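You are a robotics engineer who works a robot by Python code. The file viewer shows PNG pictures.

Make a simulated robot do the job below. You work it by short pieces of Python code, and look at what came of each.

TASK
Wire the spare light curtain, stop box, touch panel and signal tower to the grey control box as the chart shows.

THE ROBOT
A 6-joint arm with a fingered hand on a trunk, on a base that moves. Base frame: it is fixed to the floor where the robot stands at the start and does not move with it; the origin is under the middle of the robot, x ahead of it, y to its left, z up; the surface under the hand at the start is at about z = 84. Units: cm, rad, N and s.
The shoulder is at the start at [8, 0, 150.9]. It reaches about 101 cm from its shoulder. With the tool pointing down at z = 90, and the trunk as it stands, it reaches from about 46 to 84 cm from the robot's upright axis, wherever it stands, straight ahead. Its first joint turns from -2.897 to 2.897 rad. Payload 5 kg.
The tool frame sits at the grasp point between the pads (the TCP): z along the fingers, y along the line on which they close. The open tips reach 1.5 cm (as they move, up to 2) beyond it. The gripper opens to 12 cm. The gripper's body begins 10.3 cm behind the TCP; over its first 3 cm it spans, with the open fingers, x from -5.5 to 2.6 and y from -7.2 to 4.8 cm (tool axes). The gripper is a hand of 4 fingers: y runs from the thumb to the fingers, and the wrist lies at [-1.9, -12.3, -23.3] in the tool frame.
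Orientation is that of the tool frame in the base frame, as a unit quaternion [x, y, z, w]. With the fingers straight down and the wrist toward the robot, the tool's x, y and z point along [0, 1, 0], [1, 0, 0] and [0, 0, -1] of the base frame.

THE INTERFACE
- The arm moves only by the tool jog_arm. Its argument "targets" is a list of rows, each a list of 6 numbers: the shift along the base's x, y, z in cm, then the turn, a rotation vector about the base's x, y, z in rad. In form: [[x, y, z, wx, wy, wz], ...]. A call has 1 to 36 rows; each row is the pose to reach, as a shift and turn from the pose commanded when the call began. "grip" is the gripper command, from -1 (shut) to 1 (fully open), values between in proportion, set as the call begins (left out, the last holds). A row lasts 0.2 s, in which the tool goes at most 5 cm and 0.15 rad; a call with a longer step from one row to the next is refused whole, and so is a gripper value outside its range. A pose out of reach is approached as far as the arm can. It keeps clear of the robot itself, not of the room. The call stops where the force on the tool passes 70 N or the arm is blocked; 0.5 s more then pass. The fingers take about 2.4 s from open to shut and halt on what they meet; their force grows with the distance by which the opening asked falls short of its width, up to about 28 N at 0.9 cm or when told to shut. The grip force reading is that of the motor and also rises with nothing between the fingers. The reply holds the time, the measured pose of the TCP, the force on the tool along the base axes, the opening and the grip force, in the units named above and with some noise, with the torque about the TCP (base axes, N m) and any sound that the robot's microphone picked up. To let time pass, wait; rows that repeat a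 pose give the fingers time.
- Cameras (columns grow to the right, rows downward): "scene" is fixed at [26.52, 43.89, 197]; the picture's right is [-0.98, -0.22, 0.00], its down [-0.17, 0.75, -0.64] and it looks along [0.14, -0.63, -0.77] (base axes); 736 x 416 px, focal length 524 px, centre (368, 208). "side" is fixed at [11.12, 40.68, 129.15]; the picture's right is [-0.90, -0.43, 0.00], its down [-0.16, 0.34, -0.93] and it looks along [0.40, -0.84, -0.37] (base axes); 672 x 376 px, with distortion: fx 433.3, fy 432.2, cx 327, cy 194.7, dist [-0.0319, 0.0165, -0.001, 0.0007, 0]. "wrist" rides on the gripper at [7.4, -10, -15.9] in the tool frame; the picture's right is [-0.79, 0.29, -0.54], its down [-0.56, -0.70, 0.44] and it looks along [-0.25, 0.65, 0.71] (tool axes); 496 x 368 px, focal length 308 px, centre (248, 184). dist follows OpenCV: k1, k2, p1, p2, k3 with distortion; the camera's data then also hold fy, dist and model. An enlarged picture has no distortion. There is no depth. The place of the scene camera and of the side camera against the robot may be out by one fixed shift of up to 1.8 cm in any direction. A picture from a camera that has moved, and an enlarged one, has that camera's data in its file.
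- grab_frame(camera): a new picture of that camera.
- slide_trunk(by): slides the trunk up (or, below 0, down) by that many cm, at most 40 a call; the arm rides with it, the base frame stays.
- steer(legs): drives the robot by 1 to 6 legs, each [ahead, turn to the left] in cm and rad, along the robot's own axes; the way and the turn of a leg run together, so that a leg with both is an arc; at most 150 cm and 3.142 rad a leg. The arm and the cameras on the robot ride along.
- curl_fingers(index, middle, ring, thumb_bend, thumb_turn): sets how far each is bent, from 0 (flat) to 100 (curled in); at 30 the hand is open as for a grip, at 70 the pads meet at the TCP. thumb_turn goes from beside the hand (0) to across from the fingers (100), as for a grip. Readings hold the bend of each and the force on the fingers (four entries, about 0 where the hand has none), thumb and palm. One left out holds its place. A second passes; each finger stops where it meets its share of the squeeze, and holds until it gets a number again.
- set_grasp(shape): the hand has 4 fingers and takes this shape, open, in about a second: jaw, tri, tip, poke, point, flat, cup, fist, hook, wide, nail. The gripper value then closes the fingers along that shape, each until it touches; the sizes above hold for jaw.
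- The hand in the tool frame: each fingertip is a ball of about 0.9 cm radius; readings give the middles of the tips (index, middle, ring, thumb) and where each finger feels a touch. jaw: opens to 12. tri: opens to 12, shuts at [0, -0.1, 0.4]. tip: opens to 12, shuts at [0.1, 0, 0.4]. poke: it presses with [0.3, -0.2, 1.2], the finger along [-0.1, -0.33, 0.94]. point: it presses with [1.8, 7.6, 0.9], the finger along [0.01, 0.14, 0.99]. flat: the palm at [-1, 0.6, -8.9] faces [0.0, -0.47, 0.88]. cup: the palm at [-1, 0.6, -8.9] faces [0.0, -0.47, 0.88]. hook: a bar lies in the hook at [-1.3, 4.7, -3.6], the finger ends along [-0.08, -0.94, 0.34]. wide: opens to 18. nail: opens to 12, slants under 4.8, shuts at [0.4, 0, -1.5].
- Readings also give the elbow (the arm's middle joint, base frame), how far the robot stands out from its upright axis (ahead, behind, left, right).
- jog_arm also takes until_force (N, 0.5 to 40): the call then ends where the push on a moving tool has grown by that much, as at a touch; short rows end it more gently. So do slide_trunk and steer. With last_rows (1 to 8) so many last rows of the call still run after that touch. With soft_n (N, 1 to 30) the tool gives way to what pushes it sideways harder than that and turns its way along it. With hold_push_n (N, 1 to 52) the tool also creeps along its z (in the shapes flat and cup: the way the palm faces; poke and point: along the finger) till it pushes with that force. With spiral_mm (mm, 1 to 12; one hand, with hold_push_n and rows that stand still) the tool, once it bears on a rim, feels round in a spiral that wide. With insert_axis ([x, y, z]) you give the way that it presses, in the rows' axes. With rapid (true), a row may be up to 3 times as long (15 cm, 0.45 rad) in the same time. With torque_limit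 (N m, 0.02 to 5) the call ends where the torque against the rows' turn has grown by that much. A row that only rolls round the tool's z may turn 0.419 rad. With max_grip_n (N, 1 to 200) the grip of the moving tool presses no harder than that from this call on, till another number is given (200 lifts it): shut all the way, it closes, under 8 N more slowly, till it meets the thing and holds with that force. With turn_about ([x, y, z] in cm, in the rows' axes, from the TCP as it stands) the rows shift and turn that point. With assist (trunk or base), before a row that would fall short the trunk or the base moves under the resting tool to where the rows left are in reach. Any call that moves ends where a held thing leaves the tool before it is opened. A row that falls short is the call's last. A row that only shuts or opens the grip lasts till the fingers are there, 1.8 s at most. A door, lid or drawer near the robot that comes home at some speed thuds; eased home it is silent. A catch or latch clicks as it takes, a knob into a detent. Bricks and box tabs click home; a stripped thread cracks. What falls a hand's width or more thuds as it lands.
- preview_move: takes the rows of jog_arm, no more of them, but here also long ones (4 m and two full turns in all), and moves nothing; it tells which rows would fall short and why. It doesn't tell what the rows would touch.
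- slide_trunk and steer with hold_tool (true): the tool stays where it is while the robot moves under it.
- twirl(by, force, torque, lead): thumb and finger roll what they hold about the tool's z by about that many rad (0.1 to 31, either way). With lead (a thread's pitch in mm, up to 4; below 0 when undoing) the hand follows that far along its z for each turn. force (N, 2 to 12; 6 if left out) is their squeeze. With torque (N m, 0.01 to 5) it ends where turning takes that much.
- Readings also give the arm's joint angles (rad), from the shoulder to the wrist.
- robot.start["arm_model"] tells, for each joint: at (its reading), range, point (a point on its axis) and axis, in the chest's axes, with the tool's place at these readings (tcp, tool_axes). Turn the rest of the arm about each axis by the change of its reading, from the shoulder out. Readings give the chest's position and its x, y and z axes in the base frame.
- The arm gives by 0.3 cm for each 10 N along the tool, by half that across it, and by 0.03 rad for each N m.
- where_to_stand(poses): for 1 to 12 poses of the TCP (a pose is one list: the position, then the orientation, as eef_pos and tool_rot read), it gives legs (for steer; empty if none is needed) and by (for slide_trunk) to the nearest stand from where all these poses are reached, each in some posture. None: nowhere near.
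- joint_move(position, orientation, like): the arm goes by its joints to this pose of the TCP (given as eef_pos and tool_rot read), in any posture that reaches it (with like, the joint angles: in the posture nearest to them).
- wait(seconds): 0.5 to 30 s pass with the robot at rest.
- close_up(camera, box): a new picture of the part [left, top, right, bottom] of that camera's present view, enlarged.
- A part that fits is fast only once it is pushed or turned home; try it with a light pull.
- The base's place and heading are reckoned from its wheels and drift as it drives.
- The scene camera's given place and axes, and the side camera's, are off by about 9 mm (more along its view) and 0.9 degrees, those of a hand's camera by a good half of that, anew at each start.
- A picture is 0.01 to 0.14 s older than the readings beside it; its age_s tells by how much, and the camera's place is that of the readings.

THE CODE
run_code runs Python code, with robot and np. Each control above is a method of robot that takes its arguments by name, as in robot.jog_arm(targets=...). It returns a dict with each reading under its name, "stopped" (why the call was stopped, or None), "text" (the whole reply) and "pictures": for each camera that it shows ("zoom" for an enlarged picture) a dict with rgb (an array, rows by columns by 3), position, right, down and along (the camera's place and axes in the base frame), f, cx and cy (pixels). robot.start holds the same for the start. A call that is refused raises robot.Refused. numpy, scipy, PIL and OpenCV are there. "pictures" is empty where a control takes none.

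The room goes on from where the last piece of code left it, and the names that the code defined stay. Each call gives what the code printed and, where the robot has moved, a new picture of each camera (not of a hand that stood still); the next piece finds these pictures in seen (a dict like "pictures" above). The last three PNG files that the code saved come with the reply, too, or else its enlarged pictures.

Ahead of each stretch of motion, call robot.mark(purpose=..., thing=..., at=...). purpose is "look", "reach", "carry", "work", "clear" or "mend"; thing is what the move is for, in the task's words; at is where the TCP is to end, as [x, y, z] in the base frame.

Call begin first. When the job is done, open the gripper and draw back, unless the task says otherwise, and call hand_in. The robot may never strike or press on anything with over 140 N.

Request:
begin()

```text
The code runs in /workdir/runs/start0.
time: 0.0
eef_pos: [13.59, -58.0, 110.15]
tool_rot: [0.707, 0.707, 0.0, 0.0]
force: [0.2, 0.1, -0.2]
moment: [0.03, 0.01, -0.01]
gripper_width: 11.97
grasp_force: 0.0
shape: jaw
bend: [30.0, 30.0, 30.0, 30.0, 97.0]
finger forces: [0.0, 0.0, 0.0, 0.0, 0.0, 0.0]
fingertips: [[0.83, 6.87, 0.33], [-1.44, 6.91, 0.53], [-3.53, 6.84, 0.07], [0.04, -6.88, 0.26]]
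joint angles: [1.682, 0.67, 0.0, 1.377, 0.723, -2.011, -1.351]
elbow: [5.04, -28.08, 121.58]
trunk travel left (down, up): [-78.8, 5.2]
robot x, y, heading: [0.18, 0.12, 0.0]
stands out: [29.6, 29.6, 33.8, 65.0]
chest position: [0.01, -0.16, 150.96]
chest axes: [[1.0, 0.0, 0.0], [0.0, 1.0, 0.0002], [0.0, -0.0002, 1.0]]
at 0 s; pictures: scene, wrist, side
```

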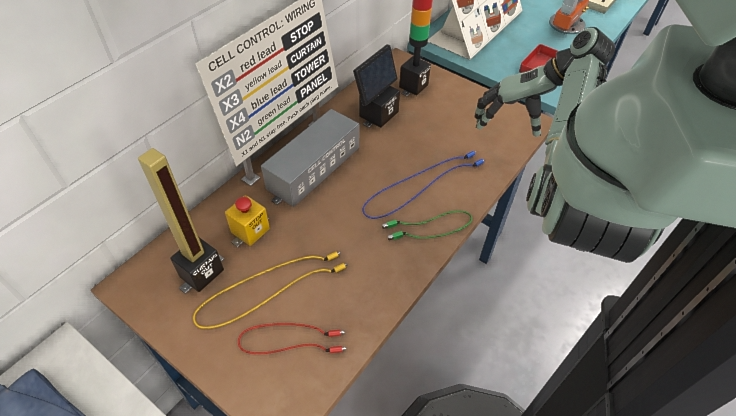

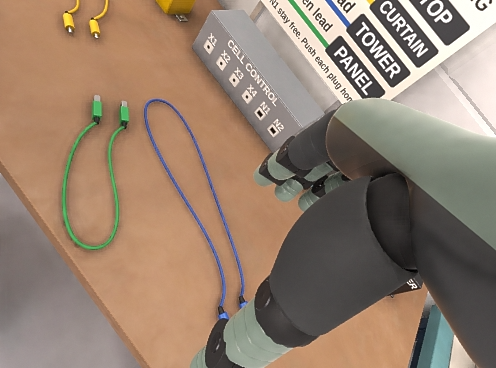

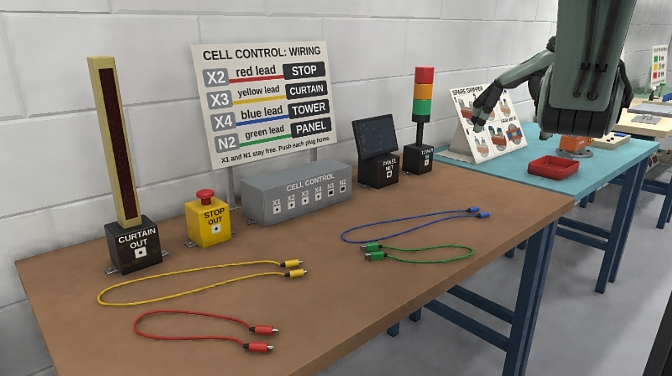

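```python
import numpy as np, cv2, json
from PIL import Image
print(robot.start.keys())
for k,v in robot.start['pictures'].items():
    print(k, {a:(b if a!='rgb' else b.shape) for a,b in v.items()})
print(robot.start['arm_model'])
print(robot.start['text'])
z=robot.close_up(camera='side', box=[180,30,360,180])
Image.fromarray(z['pictures']['zoom']['rgb']).save('a.png')
print({a:(b if a!='rgb' else b.shape) for a,b in z['pictures']['zoom'].items()})
z=robot.close_up(camera='side', box=[240,150,360,230])
Image.fromarray(z['pictures']['zoom']['rgb']).save('b.png')
z=robot.close_up(camera='side', box=[340,110,460,200])
Image.fromarray(z['pictures']['zoom']['rgb']).save('c.png')
```

```text
dict_keys(['stopped', 'text', 'time', 'eef_pos', 'tool_rot', 'force', 'moment', 'gripper_width', 'grasp_force', 'shape', 'bend', 'finger forces', 'fingertips', 'joint angles', 'elbow', 'trunk travel left (down, up)', 'robot x, y, heading', 'stands out', 'chest position', 'chest axes', 'pictures', 'arm_model'])
scene {'position': array([ 26.52,  43.89, 197.  ]), 'right': array([-0.9763, -0.2163,  0.    ]), 'down': array([-0.1658,  0.7484, -0.6422]), 'along': array([ 0.1389, -0.627 , -0.7666]), 'f': 524.0, 'cx': 368.0, 'cy': 208.0, 'age_s': 0.127, 'rgb': (416, 736, 3)}
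wrist {'position': array([  3.66, -50.72, 126.24]), 'right': array([ 0.2868, -0.7906,  0.541 ]), 'down': array([-0.7016, -0.558 , -0.4432]), 'along': array([ 0.6522, -0.2524, -0.7147]), 'f': 307.9, 'cx': 248.0, 'cy': 184.0, 'age_s': 0.05, 'rgb': (368, 496, 3)}
side {'position': array([ 11.12,  40.68, 129.15]), 'right': array([-0.9047, -0.4261,  0.    ]), 'down': array([-0.1581,  0.3356, -0.9286]), 'along': array([ 0.3957, -0.8401, -0.371 ]), 'f': 433.3, 'cx': 327.0, 'cy': 194.7, 'fy': 432.2, 'dist': array([-0.0319,  0.0165, -0.001 ,  0.0007,  0.    ]), 'model': 'radial', 'age_s': 0.083, 'rgb': (376, 672, 3)}
{'at': [1.6818, 0.67056, 0.0, 1.37619, 0.72187, -2.0101, -1.35123], 'range': [[-2.86234, 2.86234], [-1.15192, 2.16421], [0.0, 0.0], [0.03491, 2.56563], [-2.86234, 2.86234], [-2.00713, 2.00713], [-3.00197, 3.00197]], 'point': [[8.0, 0.03, 10.51], [8.0, 0.03, 0.01], [7.16, -7.51, -9.56], [4.86, -28.13, -29.48], [3.59, -39.5, -27.93], [1.31, -59.91, -17.34], [5.53, -59.92, -22.93]], 'axis': [[0.0, -0.0002, -1.0], [-0.9938, 0.1108, -0.0001], [0.0, 0.0, 0.0], [-0.9938, 0.1108, -0.0001], [-0.0985, -0.8833, 0.4584], [-0.7794, -0.2179, -0.5873], [0.6018, -0.0002, -0.7986]], 'slides': [False, False, False, False, False, False, False], 'tcp': [13.61, -57.97, -40.64], 'tool_axes': [[0.0, 1.0, -0.0002], [1.0, 0.0, 0.0], [0.0, -0.0002, -1.0]]}
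time: 0.0
eef_pos: [13.59, -58.0, 110.15]
tool_rot: [0.707, 0.707, 0.0, 0.0]
force: [0.2, 0.1, -0.2]
moment: [0.03, 0.01, -0.01]
gripper_width: 11.97
grasp_force: 0.0
shape: jaw
bend: [30.0, 30.0, 30.0, 30.0, 97.0]
finger forces: [0.0, 0.0, 0.0, 0.0, 0.0, 0.0]
fingertips: [[0.83, 6.87, 0.33], [-1.44, 6.91, 0.53], [-3.53, 6.84, 0.07], [0.04, -6.88, 0.26]]
joint angles: [1.682, 0.67, 0.0, 1.377, 0.723, -2.011, -1.351]
elbow: [5.04, -28.08, 121.58]
trunk travel left (down, up): [-78.8, 5.2]
robot x, y, heading: [0.18, 0.12, 0.0]
stands out: [29.6, 29.6, 33.8, 65.0]
chest position: [0.01, -0.16, 150.96]
chest axes: [[1.0, 0.0, 0.0], [0.0, 1.0, 0.0002], [0.0, -0.0002, 1.0]]
{'position': array([ 11.12,  40.68, 129.15]), 'right': array([-0.9047, -0.4261,  0.    ]), 'down': array([-0.1581,  0.3356, -0.9286]), 'along': array([ 0.3957, -0.8401, -0.371 ]), 'f': 1080.5, 'cx': 479.3, 'cy': 414.2, 'age_s': 0.083, 'rgb': (378, 672, 3)}
at 0 s; pictures: a.png, b.png, c.png
```

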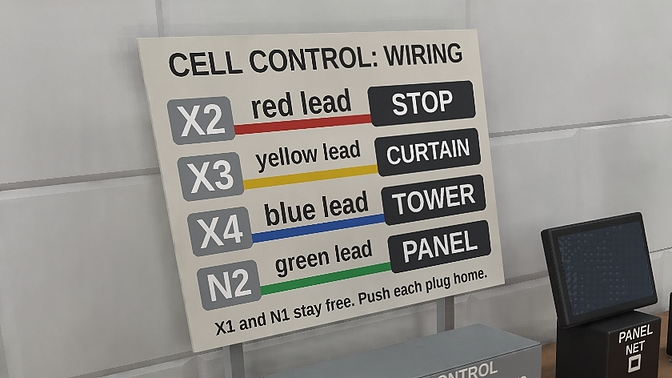

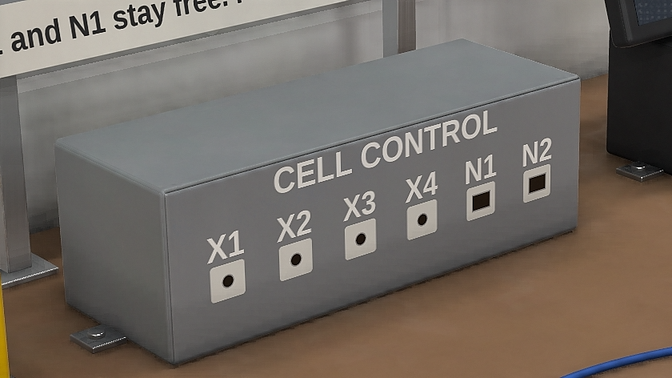

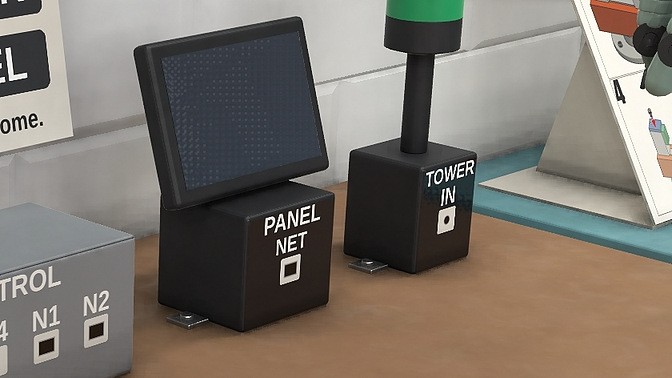

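```python
def zoom(cam, box, name=None):
    z=robot.close_up(camera=cam, box=list(map(float,box)))['pictures']['zoom']
    if name: Image.fromarray(z['rgb']).save(name)
    return z
Z={}
Z['s_cur']=zoom('side',[100,200,240,280],'a.png')
Z['s_red']=zoom('side',[215,305,327,368],'b.png')
Z['s_grn']=zoom('side',[275,225,395,290],'c.png')
```

```text
at 0 s; pictures: a.png, b.png, c.png
```

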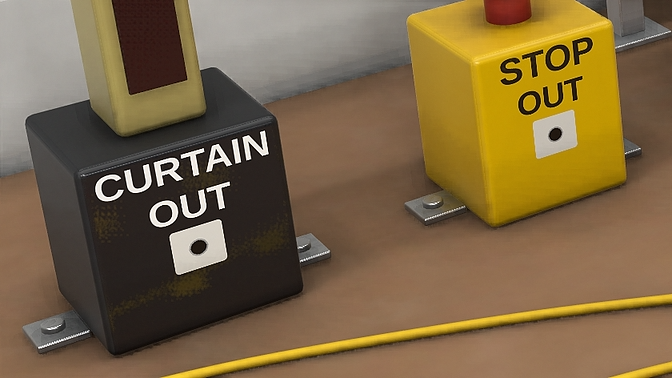

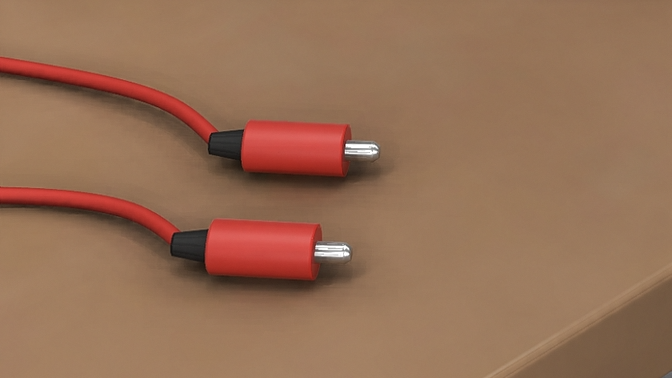

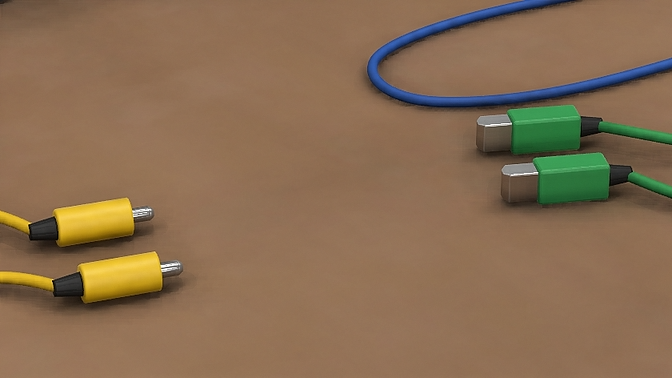

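```python
Z['s_blu']=zoom('side',[420,185,532,248],'a.png')
Z['w_grn']=zoom('wrist',[70,80,153,142],'b.png')
Z['w_box']=zoom('wrist',[190,20,310,150],'c.png')
```

```text
at 0 s; pictures: a.png, b.png, c.png
```

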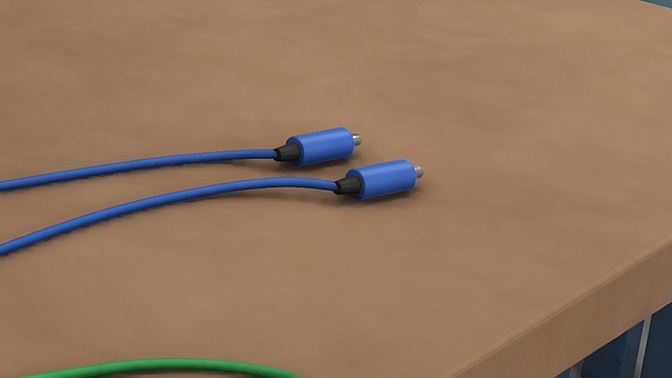

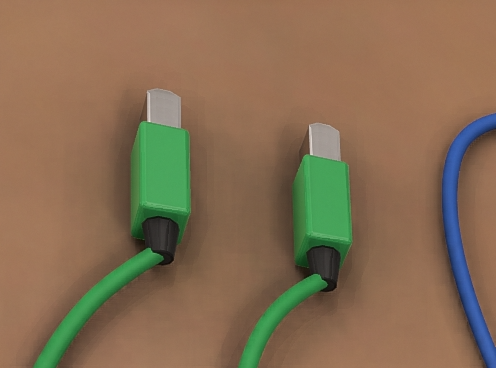

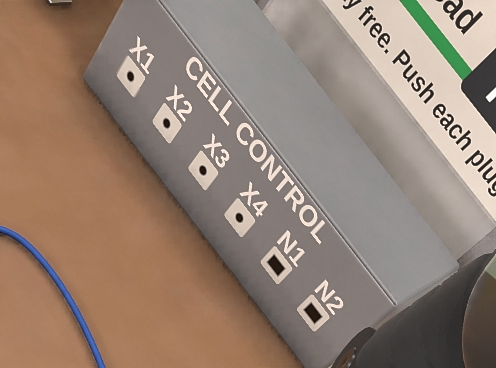

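```python
Z['c_box']=zoom('scene',[255,110,378,205],'a.png')
Z['c_cur']=zoom('scene',[160,195,290,300],'b.png')
Z['c_pan']=zoom('scene',[340,55,463,135],'c.png')
for k in ['c_box','c_cur','c_pan']: print(k, Z[k]['f'],Z[k]['cx'],Z[k]['cy'],Z[k]['rgb'].shape)
```

```text
c_box 2294.5 593.5 429.1 (416, 736, 3)
c_cur 2076.0 934.6 51.5 (416, 736, 3)
c_pan 2724.7 193.8 795.6 (416, 736, 3)
at 0 s; pictures: a.png, b.png, c.png
```

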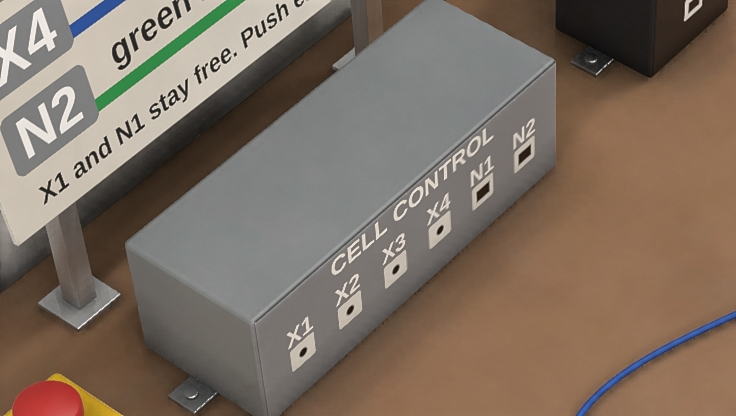

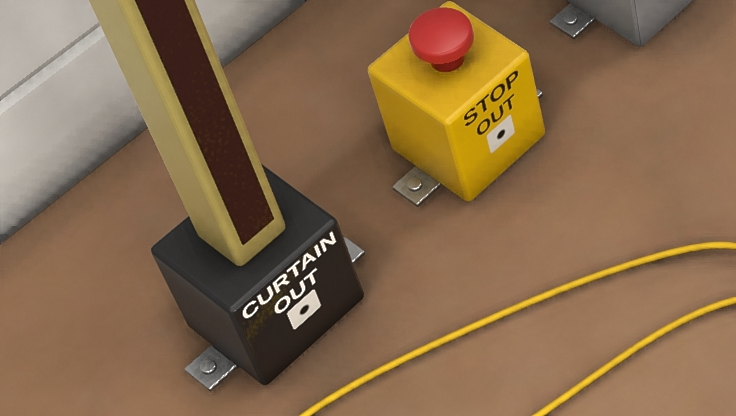

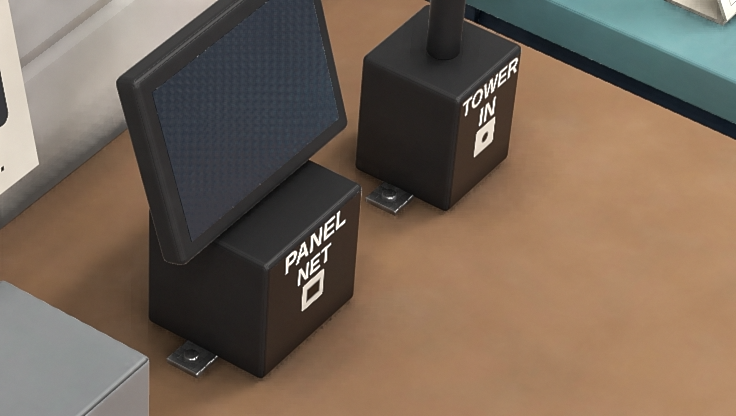

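```python
Z['c_red']=zoom('scene',[270,305,393,374],'a.png')
Z['c_yg']=zoom('scene',[305,210,428,279],'b.png')
Z['c_blu']=zoom('scene',[430,110,553,179],'c.png')
```

```text
at 0 s; pictures: a.png, b.png, c.png
```

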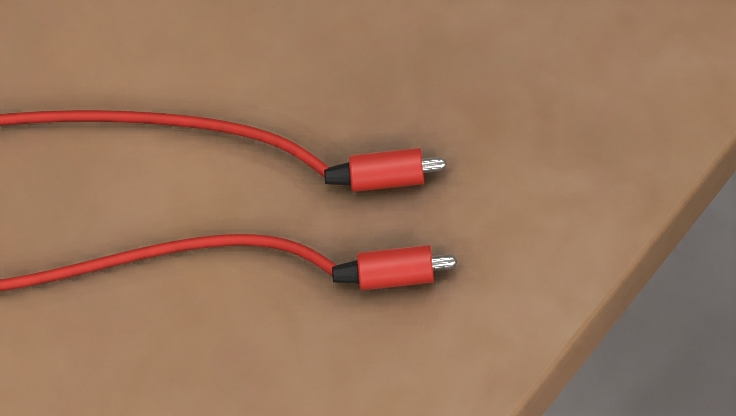

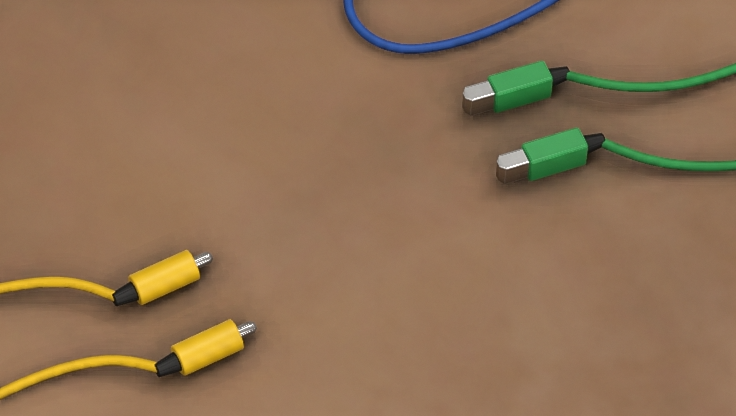

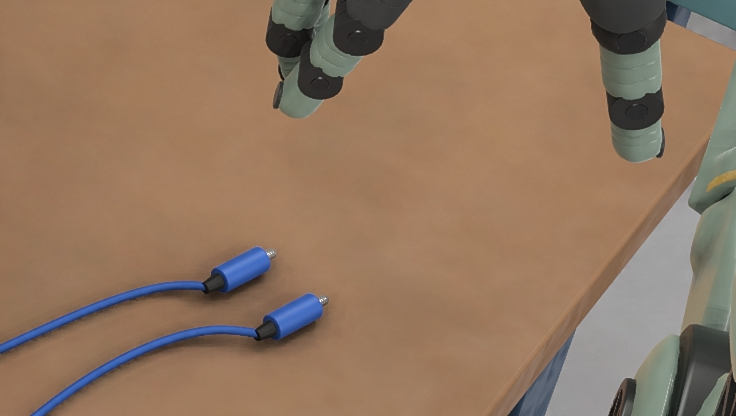

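```python
Z['s_box']=zoom('side',[240,150,360,230])
Z['s_pan']=zoom('side',[340,110,460,200])
Z['w_yel']=zoom('wrist',[45,0,128,62],'a.png')
Z['w_blu']=zoom('wrist',[190,275,273,337],'b.png')
Z['s_hand']=zoom('side',[450,60,600,150],'c.png')
```

```text
at 0 s; pictures: a.png, b.png, c.png
```

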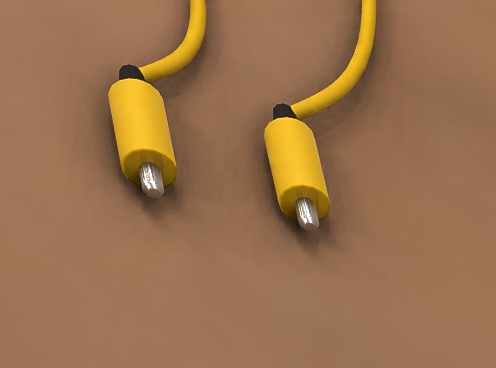

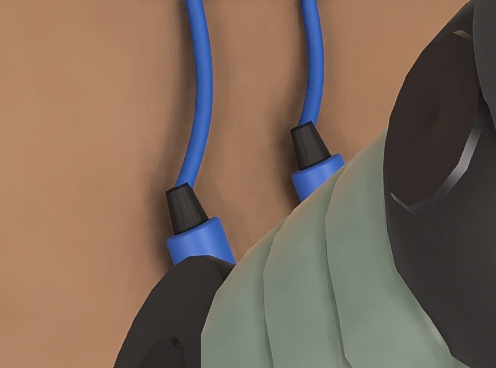

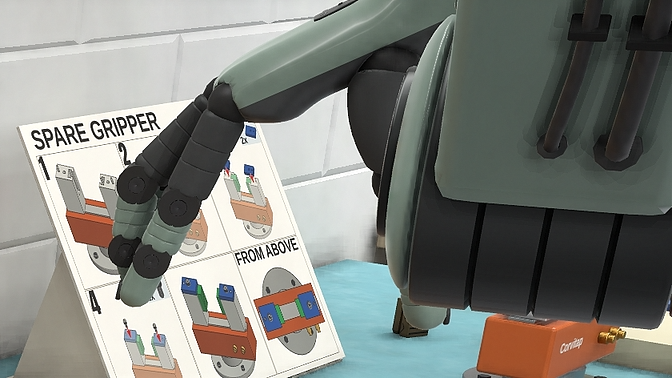

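```python
from scipy.spatial.transform import Rotation as Rot
from scipy.optimize import least_squares
np.set_printoptions(precision=2, suppress=True, linewidth=160)
def camR(p): return np.stack([p['right'],p['down'],p['along']],1)
def orth(R):
    u,s,vt=np.linalg.svd(R); return u@vt
def refine_dark(z,uv,r=9):
    g=z['rgb'].astype(float).mean(2)
    u,v=int(round(uv[0])),int(round(uv[1]))
    p=g[max(v-r,0):v+r+1,max(u-r,0):u+r+1]
    th=(np.percentile(p,90)+p.min())/2
    m=(p<th).astype(np.uint8)
    n,lab=cv2.connectedComponents(m,connectivity=4)
    l=lab[min(r,v),min(r,u)]
    ys,xs=np.nonzero(lab==l)
    return (xs.mean()+max(u-r,0)+0.5, ys.mean()+max(v-r,0)+0.5)
OBS=[]
def add(name,cam,z,uv,sig=1.5):
    OBS.append(dict(name=name,cam=cam,pos=np.array(z['position'],float),R=orth(camR(z)),n=np.array([(uv[0]-z['cx'])/z['f'],(uv[1]-z['cy'])/z['f']]),sig=sig/z['f']))
pts={
's_box':('side',dict(X1=(228,281),X2=(296,259.5),X3=(360,239),X4=(422,219.5),N1=(481,201),N2=(537,183.5),bTFL=(164,193),bTFR=(579,79),bTRL=(56,142))),
'c_box':('scene',dict(X1=(302.5,352),X2=(350,310),X3=(396,269),X4=(440,229.5),N1=(483,192),N2=(524.5,154.5),bTFL=(254,321),bTFR=(555,61),bTRL=(126,244))),
'w_box':('wrist',dict(X1=(130,76),X2=(166.5,123),X3=(203,170),X4=(239,217),N1=(276,265),N2=(313,312.5))),
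's_cur':('side',dict(CUR=(198.5,247),STOP=(555,134))),
'c_cur':('scene',dict(CUR=(304,310),STOP=(501,134))),
's_pan':('side',dict(PAN=(290,269),TOW=(446.5,220))),
'c_pan':('scene',dict(PAN=(313,292),TOW=(484.5,138))),
's_red':('side',dict(rAt=(380,152),rAb=(209,144),rBt=(352,253),rBb=(171,245))),
'c_red':('scene',dict(rAt=(445,164),rAb=(325,177),rBt=(456,262),rBb=(333,273))),
's_grn':('side',dict(yAt=(154,213),yAb=(29,232),yBt=(183,267),yBb=(53,288),gAb=(601,126),gBb=(631,174))),
'c_yg':('scene',dict(yAt=(211,257),yAb=(115,298),yBt=(255,326),yBb=(157,370),gAb=(568,73),gBb=(604,140))),
'w_yel':('wrist',dict(yAt=(310,226),yBt=(154,193))),
'w_grn':('wrist',dict(gAb=(326,284),gBb=(163,256))),
's_blu':('side',dict(bAt=(361,139),bAb=(275,155),bBt=(423,171),bBb=(336,188))),
'c_blu':('scene',dict(bAt=(276,252),bAb=(205,288),bBt=(328,299),bBb=(257,334),idx0=(300,98),thb0=(637,140))),
'w_blu':('wrist',dict(bAb=(302,126),bBb=(177,188))),
's_hand':('side',dict(idx0=(136,287))),
}
socks=['X1','X2','X3','X4','N1','N2','CUR','STOP','PAN','TOW']
for k,(cam,d) in pts.items():
    for n,uv in d.items():
        if n in socks:
            u2=refine_dark(Z[k],uv,r=12)
            if np.hypot(u2[0]-uv[0],u2[1]-uv[1])<2.5: uv=u2
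            else: print('far',k,n,uv,u2)
            add(n,cam,Z[k],uv,0.7)
        else: add(n,cam,Z[k],uv,2.5 if not n.endswith('0') else 4)
def Rq(q): return Rot.from_quat(q).as_matrix()
s=robot.start
R0=Rq(s['tool_rot']); p0=np.array(s['eef_pos'])
KNOWN={'idx0':(p0+R0@np.array(s['fingertips'][0]),0.15),'thb0':(p0+R0@np.array(s['fingertips'][3]),0.15)}
CAMS=['scene','side','wrist']
def campose(o,cp):
    d=cp[o['cam']]
    return o['pos']+o['R']@d[:3], o['R']@Rot.from_rotvec(d[3:6]).as_matrix()
def tri(obs,cp):
    A=np.zeros((3,3));b=np.zeros(3)
    for o in obs:
        p,R=campose(o,cp); d=R@np.array([*o['n'],1]); d/=np.linalg.norm(d)
        M=np.eye(3)-np.outer(d,d); A+=M; b+=M@p
    return np.linalg.solve(A+1e-9*np.eye(3),b)
CP={c:np.zeros(6) for c in CAMS}
def bundle(extra=None,verbose=True):
    global CP,P
    names=sorted(set(o['name'] for o in OBS))
    X0=[KNOWN[n][0] if n in KNOWN else tri([o for o in OBS if o['name']==n],CP) for n in names]
    x0=np.concatenate([CP[c] for c in CAMS]+X0)
    def unpack(x):
        return {c:x[6*i:6*i+6] for i,c in enumerate(CAMS)},{n:x[18+3*i:21+3*i] for i,n in enumerate(names)}
    def res(x,detail=False):
        cp,P=unpack(x); r=[]
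        dR={c:Rot.from_rotvec(cp[c][3:]).as_matrix() for c in CAMS}
        for o in OBS:
            q=dR[o['cam']].T@(o['R'].T@(P[o['name']]-o['pos'])-cp[o['cam']][:3])
            r.append((q[:2]/q[2]-o['n'])/o['sig'])
        if detail: return r
        for c in CAMS:
            sp,sr=(0.5,0.008) if c=='wrist' else (1.3,0.014)
            r.append(cp[c][:3]/sp); r.append(cp[c][3:]/sr)
        for n,(p,sg) in KNOWN.items():
            if n in P: r.append((P[n]-p)/sg)
        if extra: r.append(extra(P,cp))
        return np.concatenate(r)
    sol=least_squares(res,x0,loss='soft_l1',f_scale=2.0)
    CP,P=unpack(sol.x)
    if verbose:
        for c in CAMS: print(c,CP[c][:3],np.degrees(CP[c][3:]))
        for o,r in zip(OBS,res(sol.x,True)):
            if np.abs(r).max()>2.5: print('res',o['name'],o['cam'],r)
        print('cost',sol.cost,len(OBS))
    return P
def extra(P,cp):
    r=[]
    zs=[P[n][2] for n in ['X1','X2','X3','X4','N1','N2']]
    r+=[(z-np.mean(zs))/0.02 for z in zs]
    zs=[P[n][2] for n in ['rAt','rAb','rBt','rBb','yAt','yAb','yBt','yBb','bAt','bAb','bBt','bBb']]
    r+=[(z-np.mean(zs))/0.12 for z in zs]
    return np.array(r)
P=bundle(extra)
for n in P: print(n,P[n])
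```

```text
scene [-0.07  0.17 -0.11] [-0.83  0.26 -1.01]
side [-0.42 -0.93 -0.18] [0.73 0.57 0.29]
wrist [-0.02  0.16  0.07] [ 0.15  0.04 -0.08]
cost 5.22561449022819 69
CUR [ 77.93 -13.62  87.92]
N1 [ 56.9  -60.79  87.92]
N2 [ 55.08 -64.9   87.92]
PAN [ 47.04 -82.97  87.9 ]
STOP [ 71.03 -29.09  87.93]
TOW [  39.3  -100.36   87.9 ]
X1 [ 64.23 -44.37  87.92]
X2 [ 62.4  -48.47  87.92]
X3 [ 60.57 -52.57  87.92]
X4 [ 58.74 -56.67  87.92]
bAb [ 21.97 -71.25  84.52]
bAt [ 18.71 -74.63  84.55]
bBb [ 19.04 -68.58  84.52]
bBt [ 15.82 -71.92  84.55]
bTFL [ 65.89 -41.32  93.68]
bTFR [ 53.84 -68.3   93.63]
bTRL [ 75.52 -45.53  93.71]
gAb [ 36.18 -42.64  84.57]
gBb [ 33.93 -39.34  84.59]
idx0 [ 20.43 -57.17 109.83]
rAb [46.97 -6.28 84.55]
rAt [42.56 -7.93 84.54]
rBb [45.6  -2.55 84.52]
rBt [41.14 -4.14 84.56]
thb0 [  6.74 -57.95 109.88]
yAb [ 52.74 -26.07  84.55]
yAt [ 49.24 -29.13  84.56]
yBb [ 50.01 -23.04  84.55]
yBt [ 46.5  -26.16  84.55]
at 0 s; pictures: none, as the robot has not moved
```

```python
S=np.array([P[n][:2] for n in socks]); c=S.mean(0)
u,sv,vt=np.linalg.svd(S-c); bb=vt[0]*np.sign(vt[0][1]); aa=np.array([bb[1],-bb[0]])
YAW=np.arctan2(aa[1],aa[0]); print('yaw',np.degrees(YAW))
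RT=Rot.from_euler('z',YAW).as_matrix()
def toT(p): return RT.T@np.asarray(p,float)
def toB(p): return RT@np.asarray(p,float)
for n in P: print(n,toT(P[n]))
def corr(z,cam):
    R=orth(camR(z)); d=CP[cam]
    return np.array(z['position'],float)+R@d[:3], R@Rot.from_rotvec(d[3:]).as_matrix()
def proj(z,cam,X):
    p,R=corr(z,cam); q=(np.atleast_2d(X)-p)@R
    x=q[:,0]/q[:,2]; y=q[:,1]/q[:,2]
    if 'dist' in z:
        k1,k2,p1,p2,k3=z['dist']; r2=x*x+y*y; g=1+k1*r2+k2*r2**2+k3*r2**3
        x,y=x*g+2*p1*x*y+p2*(r2+2*x*x), y*g+p1*(r2+2*y*y)+2*p2*x*y
    return np.stack([z['f']*x+z['cx'],z.get('fy',z['f'])*y+z['cy']],1)
def ray(z,cam,uv):
    p,R=corr(z,cam); d=R@np.array([(uv[0]-z['cx'])/z['f'],(uv[1]-z['cy'])/z['f'],1]); return p,d/np.linalg.norm(d)
def onz(z,cam,uv,h):
    p,d=ray(z,cam,uv); return p+d*(h-p[2])/d[2]
def topmap(z,cam,h=84.1,a=(20,100),b=(-95,50),s=7,name='map.png'):
    A,B=np.meshgrid(np.arange(a[1],a[0],-1/s),np.arange(b[1],b[0],-1/s),indexing='ij')
    X=np.stack([A.ravel(),B.ravel(),np.full(A.size,h)],1)@RT.T
    uv=(proj(z,cam,X)-0.5).astype(np.float32)
    im=cv2.remap(z['rgb'],uv[:,0].reshape(A.shape),uv[:,1].reshape(A.shape),cv2.INTER_CUBIC)
    for x in range(int(np.ceil(a[0]/10))*10,a[1],10):
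        y=int((a[1]-x)*s); cv2.line(im,(0,y),(12,y),(255,255,255),1); cv2.putText(im,str(x),(14,y+4),0,0.4,(255,255,255),1)
        for w in range(int(np.ceil(b[0]/10))*10,b[1],10): cv2.circle(im,(int((b[1]-w)*s),y),1,(255,255,255),-1)
    for w in range(int(np.ceil(b[0]/10))*10,b[1],10):
        x=int((b[1]-w)*s); cv2.putText(im,str(w),(x-10,im.shape[0]-5),0,0.4,(255,255,255),1)
    if name: Image.fromarray(im).save(name)
    return im
topmap(robot.start['pictures']['scene'],'scene')
Z['s_g2']=zoom('side',[350,235,400,268],'a.png')
Z['s_n2']=zoom('side',[320,175,360,200],'b.png')
```

```text
yaw -24.008138611074276
CUR [76.73 19.27 87.92]
N1 [ 76.71 -32.38  87.92]
N2 [ 76.72 -36.88  87.92]
PAN [ 76.73 -56.65  87.9 ]
STOP [76.72  2.33 87.93]
TOW [ 76.73 -75.69  87.9 ]
X1 [ 76.72 -14.4   87.92]
X2 [ 76.72 -18.89  87.92]
X3 [ 76.72 -23.38  87.92]
X4 [ 76.72 -27.87  87.92]
bAb [ 49.06 -56.14  84.52]
bAt [ 47.46 -60.56  84.55]
bBb [ 45.3  -54.9   84.52]
bBt [ 43.71 -59.26  84.55]
bTFL [ 77.   -10.94  93.68]
bTFR [ 76.97 -40.49  93.63]
bTRL [ 87.52 -10.87  93.71]
gAb [ 50.4  -24.23  84.57]
gBb [ 47.   -22.13  84.59]
idx0 [ 41.93 -43.91 109.83]
rAb [45.46 13.37 84.55]
rAt [42.1  10.07 84.54]
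rBb [42.7  16.23 84.52]
rBt [39.27 12.95 84.56]
thb0 [ 29.73 -50.2  109.88]
yAb [58.79 -2.36 84.55]
yAt [56.83 -6.58 84.56]
yBb [55.06 -0.7  84.55]
yBt [53.12 -4.97 84.55]
at 0 s; pictures: map.png, a.png, b.png
```

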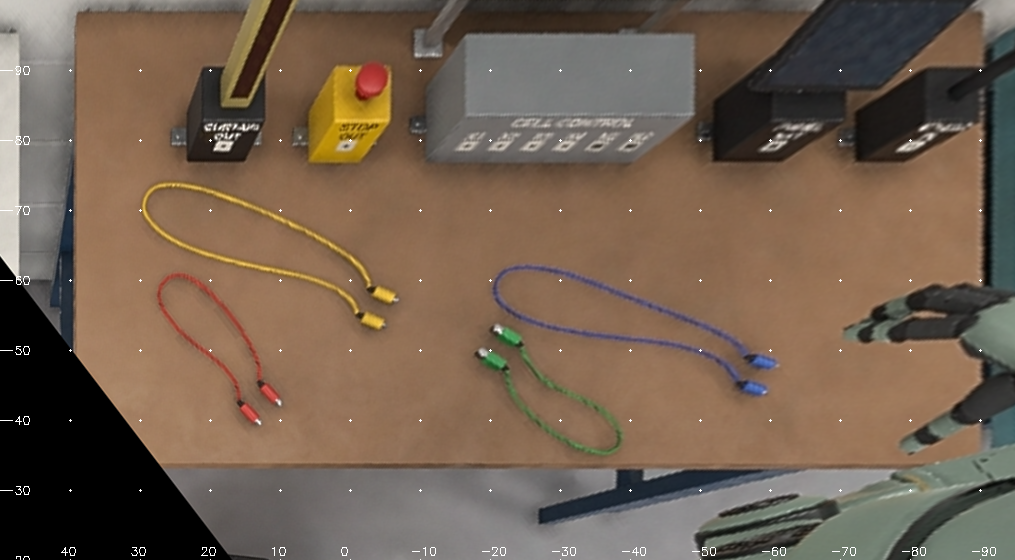

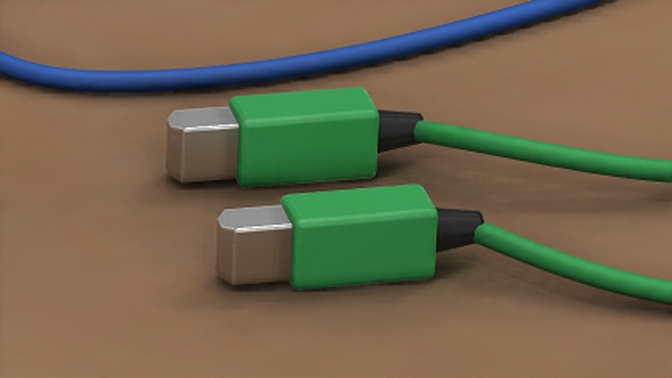

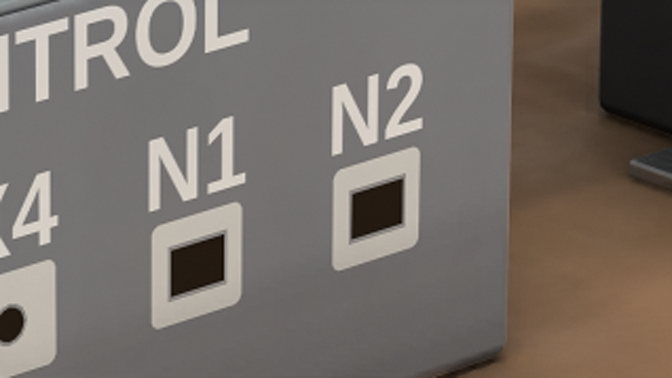

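```python
def onface(z,cam,uv,a=76.72):
    p,d=ray(z,cam,uv); p=toT(p); d=toT(d); return p+d*(a-p[0])/d[0]
for uv in [(351,193),(404,178),(351,240),(403,225),(333,170),(419,146),(333,272),(418,246)]:
    print(uv,onface(Z['s_n2'],'side',uv))
Z['w_g2']=zoom('wrist',[85,88,140,129],'a.png')
Z['c_g2']=zoom('scene',[375,215,421,245],'b.png')
Z['s_p2']=zoom('side',[375,160,415,183],'c.png')
```

```text
(351, 193) [ 76.72 -36.2   88.41]
(404, 178) [ 76.72 -37.56  88.38]
(351, 240) [ 76.72 -36.22  87.48]
(403, 225) [ 76.72 -37.55  87.44]
(333, 170) [ 76.72 -35.74  88.98]
(419, 146) [ 76.72 -37.94  88.93]
(333, 272) [ 76.72 -35.77  86.95]
(418, 246) [ 76.72 -37.95  86.92]
at 0 s; pictures: a.png, b.png, c.png
```

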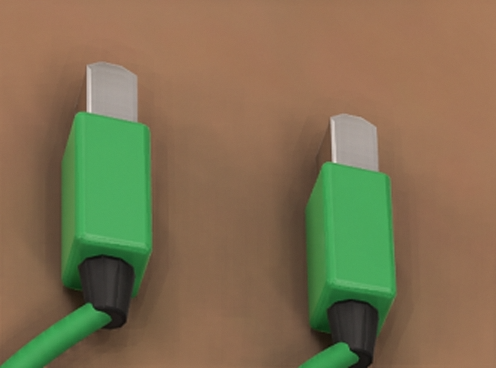

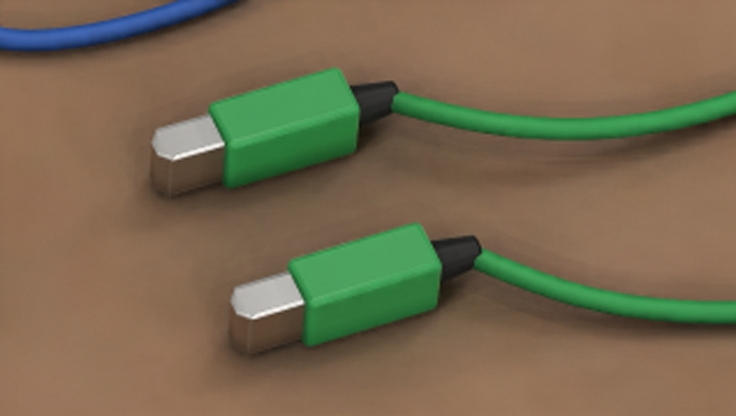

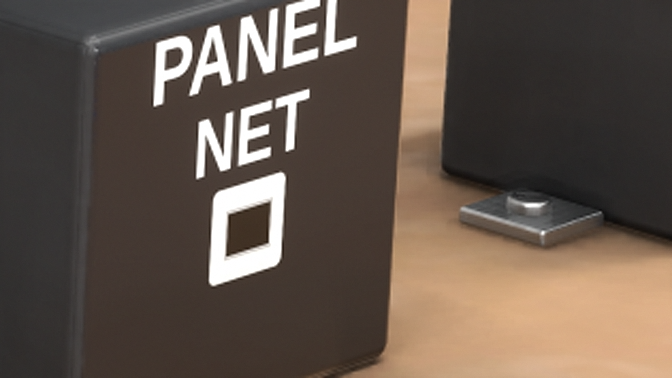

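```python
def tri2(l):
    A=np.zeros((3,3));b=np.zeros(3)
    for z,cam,uv in l:
        p,d=ray(z,cam,uv); M=np.eye(3)-np.outer(d,d); A+=M; b+=M@p
    X=np.linalg.solve(A,b)
    return X,[float(np.round(np.linalg.norm(proj(z,cam,X)[0]-uv),1)) for z,cam,uv in l]
c,sd,w=Z['c_g2'],Z['s_g2'],Z['w_g2']
G={}
for n,(uc,us,uw) in dict(TFN=((306,300),(295,222),(77,112)),TFF=((290,263),(283,196),(149,125)),TRN=((440,262),(437,210),(78,238)),TRF=((422,225),(420,184),(151,249)),BRN=((438,307),(435,280),(61,285)),BFN=((307,347),(292,290),None),bTN=((250,316),(235,229),(87,65)),bBN=((250,353),(234,286),None),bTF=((235,288),(222,209),(138,76))).items():
    l=[(c,'scene',uc),(sd,'side',us)]+([(w,'wrist',uw)] if uw else [])
    X,e=tri2(l); G[n]=toT(X); print(n,toT(X),e)
print('body w',np.linalg.norm(G['TFN']-G['TFF']),np.linalg.norm(G['TRN']-G['TRF']),'len',np.linalg.norm(G['TFN']-G['TRN']),'h',G['TRN'][2]-G['BRN'][2],G['TFN'][2]-G['BFN'][2])
print('blade w',np.linalg.norm(G['bTN']-G['bTF']),'h',G['bTN'][2]-G['bBN'][2])
# round plug dims
for uv in [(358,254),(430,246),(360,290),(433,283),(456,262),(333,273)]: print(uv,toT(onz(Z['c_red'],'scene',uv,84.55)))
for uv in [(213,195),(286,173),(210,287),(281,263),(229,215),(270,202),(226,256),(268,243)]: print(uv,onface(Z['s_p2'],'side',uv))
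```

```text
TFN [ 48.55 -18.69  85.28] [4.2, 1.6, 6.5]
TFF [ 49.41 -19.26  85.28] [1.6, 1.3, 0.9]
TRN [ 47.08 -20.99  85.31] [2.2, 1.6, 4.1]
TRF [ 47.97 -21.53  85.29] [3.2, 2.3, 2.0]
BRN [ 47.03 -20.96  83.9 ] [1.8, 1.0, 1.4]
BFN [ 48.51 -18.65  83.91] [1.1, 1.2]
bTN [ 49.26 -17.8   85.19] [2.1, 0.8, 3.1]
bBN [ 49.26 -17.84  83.98] [0.3, 0.3]
bTF [ 49.93 -18.2   85.16] [0.9, 2.5, 1.9]
body w 1.032654933633061 1.041440964164493 len 2.729244929628463 h 1.4047926961605555 1.3748607935867057
blade w 0.7867317209468452 h 1.2062101626118817
(358, 254) [42.42 15.   84.55]
(430, 246) [40.46 13.09 84.55]
(360, 290) [41.44 16.06 84.55]
(433, 283) [39.44 14.17 84.55]
(456, 262) [39.27 12.99 84.55]
(333, 273) [42.69 16.16 84.55]
(213, 195) [ 76.72 -55.48  88.9 ]
(286, 173) [ 76.72 -57.72  88.89]
(210, 287) [ 76.72 -55.53  86.93]
(281, 263) [ 76.72 -57.72  86.96]
(229, 215) [ 76.72 -56.01  88.36]
(270, 202) [ 76.72 -57.26  88.37]
(226, 256) [ 76.72 -55.98  87.49]
(268, 243) [ 76.72 -57.27  87.49]
at 0 s; pictures: none, as the robot has not moved
```

```python
robot.mark(purpose='reach',thing='yellow lead',at=[51.0,-27.6,84.8])
r=robot.set_grasp(shape='tip')
print(r['text'])
AM=robot.start['arm_model']
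q0=np.array(AM['at']); JP=np.array(AM['point']); JA=np.array(AM['axis']); JR=np.array(AM['range'])
T0=np.eye(4); T0[:3,:3]=orth(np.array(AM['tool_axes']).T); T0[:3,3]=AM['tcp']
def fk(q,full=False):
    T=np.eye(4); pts=[]; axs=[]
    for i in range(7):
        pts.append(T[:3,:3]@JP[i]+T[:3,3]); axs.append(T[:3,:3]@JA[i])
        if np.linalg.norm(JA[i])<0.5: continue
        R=Rot.from_rotvec(JA[i]/np.linalg.norm(JA[i])*(q[i]-q0[i])).as_matrix()
        M=np.eye(4); M[:3,:3]=R; M[:3,3]=JP[i]-R@JP[i]; T=T@M
    T=T@T0
    return (T,np.array(pts),np.array(axs)) if full else T
IDX=[0,1,3,4,5,6]
def ik(p,R,seed,chest,head=0.0,iters=60):
    Rh=Rot.from_euler('z',head).as_matrix(); p=Rh.T@(np.asarray(p)-chest); R=Rh.T@R
    q=np.array(seed,float)
    for it in range(iters):
        T,pts,axs=fk(q,True)
        e=np.r_[p-T[:3,3],30*Rot.from_matrix(R@T[:3,:3].T).as_rotvec()]
        if np.linalg.norm(e)<0.01: break
        J=np.stack([np.r_[np.cross(axs[i],T[:3,3]-pts[i]),30*axs[i]] for i in IDX],1)
        dq=np.linalg.solve(J.T@J+1.0*np.eye(6),J.T@e); dq*=min(1,0.3/np.abs(dq).max())
        q[IDX]+=dq; q=np.clip(q,JR[:,0],JR[:,1])
    return q,np.linalg.norm(e)
Z['c_h']=zoom('scene',[455,30,615,150],'a.png')
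Z['s_h']=zoom('side',[450,40,620,150],'b.png')
```

```text
time: 0.9
eef_pos: [13.58, -58.0, 110.15]
tool_rot: [0.707, 0.707, 0.0, 0.0]
force: [0.1, 0.4, 0.6]
moment: [0.01, 0.02, 0.0]
gripper_width: 11.59
grasp_force: 0.1
shape: tip
bend: [32.0, 90.0, 94.0, 30.0, 97.0]
finger forces: [0.0, 0.0, 0.0, 0.0, 0.1, 0.0]
fingertips: [[-0.05, 6.41, 0.51], [-1.22, -0.42, -5.01], [-3.26, -0.91, -6.32], [-0.08, -6.94, 0.09]]
joint angles: [1.682, 0.67, 0.0, 1.377, 0.723, -2.011, -1.351]
elbow: [5.04, -28.08, 121.58]
trunk travel left (down, up): [-78.8, 5.2]
robot x, y, heading: [0.18, 0.12, 0.0]
stands out: [29.6, 29.6, 33.8, 64.9]
chest position: [-0.0, -0.16, 150.96]
chest axes: [[1.0, 0.0, 0.0001], [0.0, 1.0, 0.0002], [-0.0001, -0.0002, 1.0]]
at 1 s; pictures: scene, wrist, side, a.png, b.png
```

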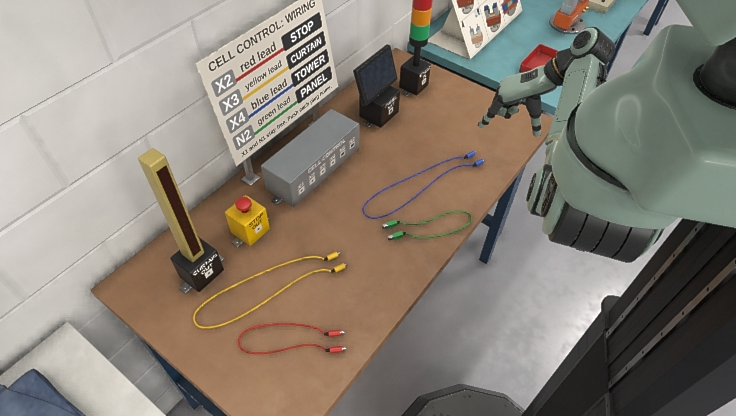

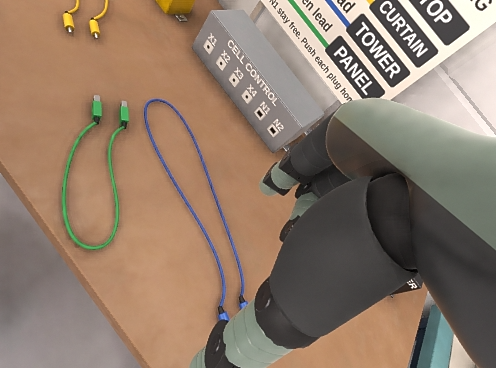

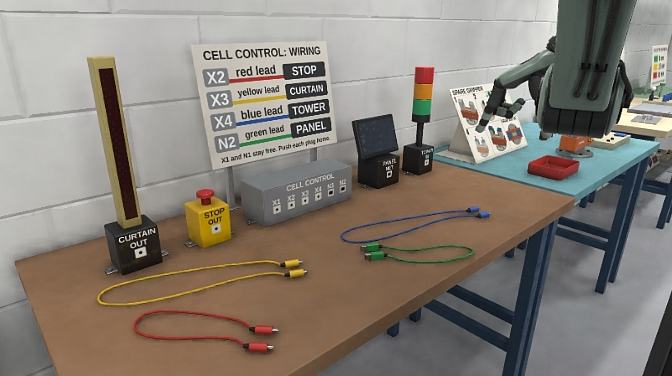

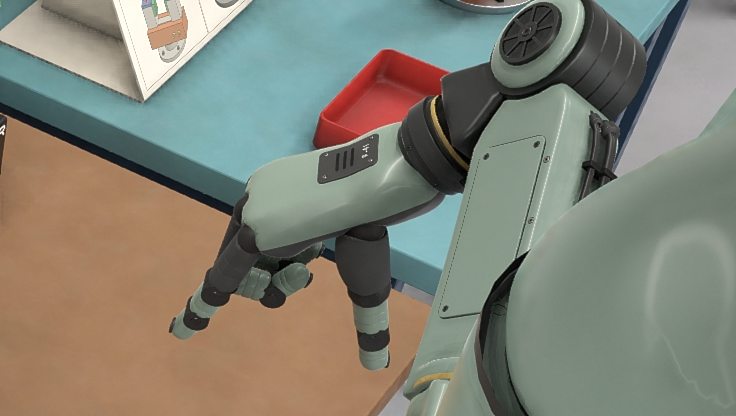

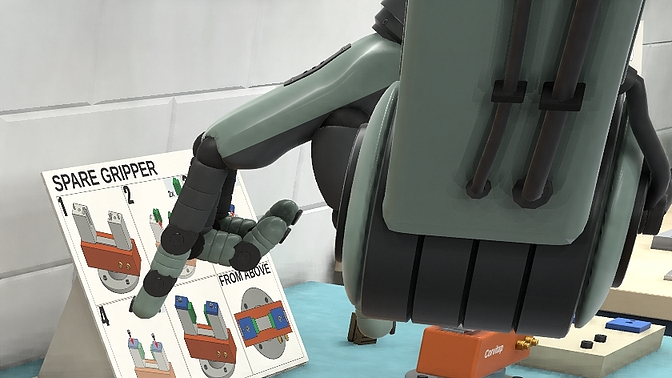

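```python
def pose(r): return np.array(r['eef_pos']),Rq(r['tool_rot'])
p,R=pose(r)
for n,(uc,us) in dict(MCP=((246,238),(209,152)),PIP=((216,294),(177,242)),DIP=((197,319),(157,283)),tip=((182,328),(144,308)),mDIP=((274,295),(247,256)),mtip=((298,277),(272,232))).items():
    X,e=tri2([(Z['c_h'],'scene',uc),(Z['s_h'],'side',us)]); print(n,R.T@(X-p),e)
# rays onto the plane x=const of the tool
def ontool(z,cam,uv,p,R,ax,val):
    o,d=ray(z,cam,uv); o=R.T@(o-p); d=R.T@d; return o+d*(val-o[ax])/d[ax]
for n,uv,x in [('mPIP',(200,243),-1.3),('mPIPlow',(200,257),-1.3),('mDIPlow',(246,272),-1.2),('back',(195,143),1),('back2',(290,68),0),('idxPIPout',(162,237),0.9)]:
    print(n,ontool(Z['s_h'],'side',uv,p,R,0,x))
def gR(psi,th,opt=1,roll=0):
    # plug heading psi (table frame, deg), tilt th, roll about plug axis
    h=toB([np.cos(np.radians(psi)),np.sin(np.radians(psi)),0]); dn=np.array([0,0,-1.]); t=np.radians(th)
    z=dn*np.cos(t)+h*np.sin(t); x=opt*(h*np.cos(t)-dn*np.sin(t)); y=np.cross(z,x)
    return Rot.from_rotvec(h*np.radians(roll)).as_matrix()@np.stack([x,y,z],1)
def heading(n):
    d=toT(P[n+'t']-P[n+'b']); return np.degrees(np.arctan2(d[1],d[0]))
for n in ['yA','yB','rA','rB','bA','bB']: print(n,heading(n),np.linalg.norm(P[n+'t']-P[n+'b']))
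qs=np.array(r['joint angles'])
for opt,th in [(1,25),(-1,35)]:
  for dz in [0,-10,-20]:
    print('opt',opt,'th',th,'dz',dz)
    ch=np.array([0,-0.16,150.96+dz])
    for n in ['yA','yB','rA','rB','CUR','STOP','X2','X3']:
        if n in socks: p=P[n]-toB([2.0,0,0]); R=gR(0,th,opt)
        else: p=(P[n+'t']+P[n+'b'])/2+[0,0,0.3]; R=gR(heading(n),th,opt)
        out=[]
        for seed in [[0,0.9,0,0.8,0,-1.2,0],[0,0.9,0,0.8,0.5,-1.2,-2],[0,0.9,0,0.8,-0.5,-1.2,2],[0,0.9,0,0.8,1.5,-1.2,0],[0,0.9,0,0.8,-1.5,-1.2,0]]:
            q,e=ik(p,R,seed,ch); out.append((e,q))
        e,q=min(out,key=lambda t:round(t[0],1)); print('  ',n,q,round(e,2))
```

```text
MCP [ 1.51  3.89 -9.37] [1.4, 1.6]
PIP [ 0.93  4.95 -3.79] [0.4, 0.5]
DIP [ 0.68  5.81 -1.1 ] [0.8, 0.9]
tip [-0.36  6.55  0.79] [0.1, 0.1]
mDIP [-1.06  0.88 -2.89] [0.1, 0.1]
mtip [-1.5  -0.38 -4.41] [0.7, 0.8]
mPIP [-1.3   3.76 -3.46]
mPIPlow [-1.3   3.64 -2.57]
mDIPlow [-1.2   0.81 -1.86]
back [ 1.    4.7  -9.82]
back2 [  0.     0.05 -14.25]
idxPIPout [ 0.9   5.9  -4.03]
yA -114.8885917739618 4.64729006570711
yB -114.39699558680685 4.694286404134253
rA -135.4731298224856 4.713114654570771
rB -136.2949989713267 4.73776807133591
bA -109.95091707895197 4.693009977339861
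bB -109.98211462759093 4.641577070662013
opt 1 th 25 dz 0
   yA [ 0.45  0.88  0.    0.19 -0.08 -1.78 -2.59] 5.09
   yB [ 0.43  0.77  0.    0.38 -0.07 -1.9  -2.57] 2.44
   rA [ 0.27  0.46  0.    0.89  0.33 -2.01 -2.01] 1.54
   rB [ 0.21  0.38  0.    1.02  0.39 -2.01 -1.91] 2.36
   CUR [-0.05  0.95  0.    0.04 -0.86 -1.13  2.62] 0.7
   STOP [ 0.22  0.54  0.    0.86 -0.77 -1.23  2.13] 0.0
   X2 [ 0.59  0.52  0.    0.88 -0.69 -0.99  1.82] 0.0
   X3 [ 0.67  0.56  0.    0.82 -0.68 -0.92  1.76] 0.0
opt 1 th 25 dz -10
   yA [ 0.45  0.95  0.    0.28 -0.08 -1.98 -2.6 ] 0.41
   yB [ 0.43  0.71  0.    0.76 -0.08 -2.01 -2.6 ] 9.13
   rA [ 0.28  0.43  0.    1.28  0.42 -2.01 -1.85] 15.06
   rB [ 0.23  0.37  0.    1.38  0.49 -2.01 -1.74] 15.08
   CUR [-0.05  0.68  0.    0.9  -0.76 -1.55  2.19] 0.0
   STOP [ 0.22  0.49  0.    1.23 -0.72 -1.47  1.9 ] 0.0
   X2 [ 0.59  0.48  0.    1.24 -0.6  -1.25  1.6 ] 0.0
   X3 [ 0.67  0.51  0.    1.2  -0.57 -1.19  1.54] 0.0
opt 1 th 25 dz -20
   yA [ 0.45  0.85  0.    0.84 -0.12 -2.01 -2.65] 17.7
   yB [ 0.42  0.74  0.    1.13 -0.12 -2.01 -2.65] 24.88
   rA [ 0.32  0.53  0.    1.53  0.65 -2.01 -1.6 ] 27.65
   rB [ 0.27  0.47  0.    1.61  0.75 -2.01 -1.46] 27.03
   CUR [-0.05  0.69  0.    1.17 -0.78 -1.76  2.  ] 0.0
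   STOP [ 0.22  0.54  0.    1.45 -0.72 -1.67  1.73] 0.0
   X2 [ 0.59  0.53  0.    1.46 -0.57 -1.47  1.45] 0.0
   X3 [ 0.67  0.55  0.    1.42 -0.53 -1.42  1.4 ] 0.01
opt -1 th 35 dz 0
   yA [ 0.23  0.19  0.    1.3  -0.85 -1.29  0.57] 0.0
   yB [ 0.18  0.1   0.    1.42 -0.85 -1.34  0.58] 0.0
   rA [-0.2   0.17  0.    1.32 -0.78 -1.88  1.1 ] 0.01
   rB [-0.28  0.16  0.    1.33 -0.74 -1.95  1.18] 0.0
   CUR [ 0.35  0.49  0.    0.93  0.78 -0.94 -2.03] 0.0
   STOP [ 0.65  0.54  0.    0.84  0.87 -1.14 -2.29] 0.01
   X2 [ 0.97  0.8   0.    0.41  0.88 -1.24 -2.63] 2.84
   X3 [ 1.02  0.79  0.    0.47  0.86 -1.29 -2.63] 4.44
opt -1 th 35 dz -10
   yA [ 0.23  0.18  0.    1.61 -0.81 -1.49  0.35] 0.0
   yB [ 0.18  0.09  0.    1.72 -0.82 -1.54  0.36] 0.0
   rA [-0.2   0.16  0.    1.63 -0.87 -2.01  0.86] 3.09
   rB [-0.29  0.16  0.    1.64 -0.86 -2.01  0.94] 6.33
   CUR [ 0.35  0.46  0.    1.28  0.66 -1.18 -1.79] 0.01
   STOP [ 0.65  0.5   0.    1.21  0.78 -1.36 -2.04] 0.01
   X2 [ 0.97  0.8   0.    0.67  0.86 -1.43 -2.44] 0.0
   X3 [ 1.03  1.02  0.    0.21  0.89 -1.32 -2.67] 0.18
opt -1 th 35 dz -20
   yA [ 0.23  0.24  0.    1.83 -0.81 -1.69  0.15] 0.0
   yB [ 0.18  0.16  0.    1.94 -0.84 -1.73  0.15] 0.0
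   rA [-0.21  0.23  0.    1.85 -1.04 -2.01  0.58] 10.27
   rB [-0.31  0.24  0.    1.86 -1.06 -2.01  0.63] 13.88
   CUR [ 0.35  0.51  0.    1.49  0.62 -1.39 -1.63] 0.0
   STOP [ 0.65  0.54  0.    1.44  0.76 -1.55 -1.85] 0.0
   X2 [ 0.97  0.78  0.    1.01  0.85 -1.64 -2.21] 0.0
   X3 [ 1.03  0.87  0.    0.83  0.86 -1.62 -2.31] 0.0
at 1 s; pictures: none, as the robot has not moved
```

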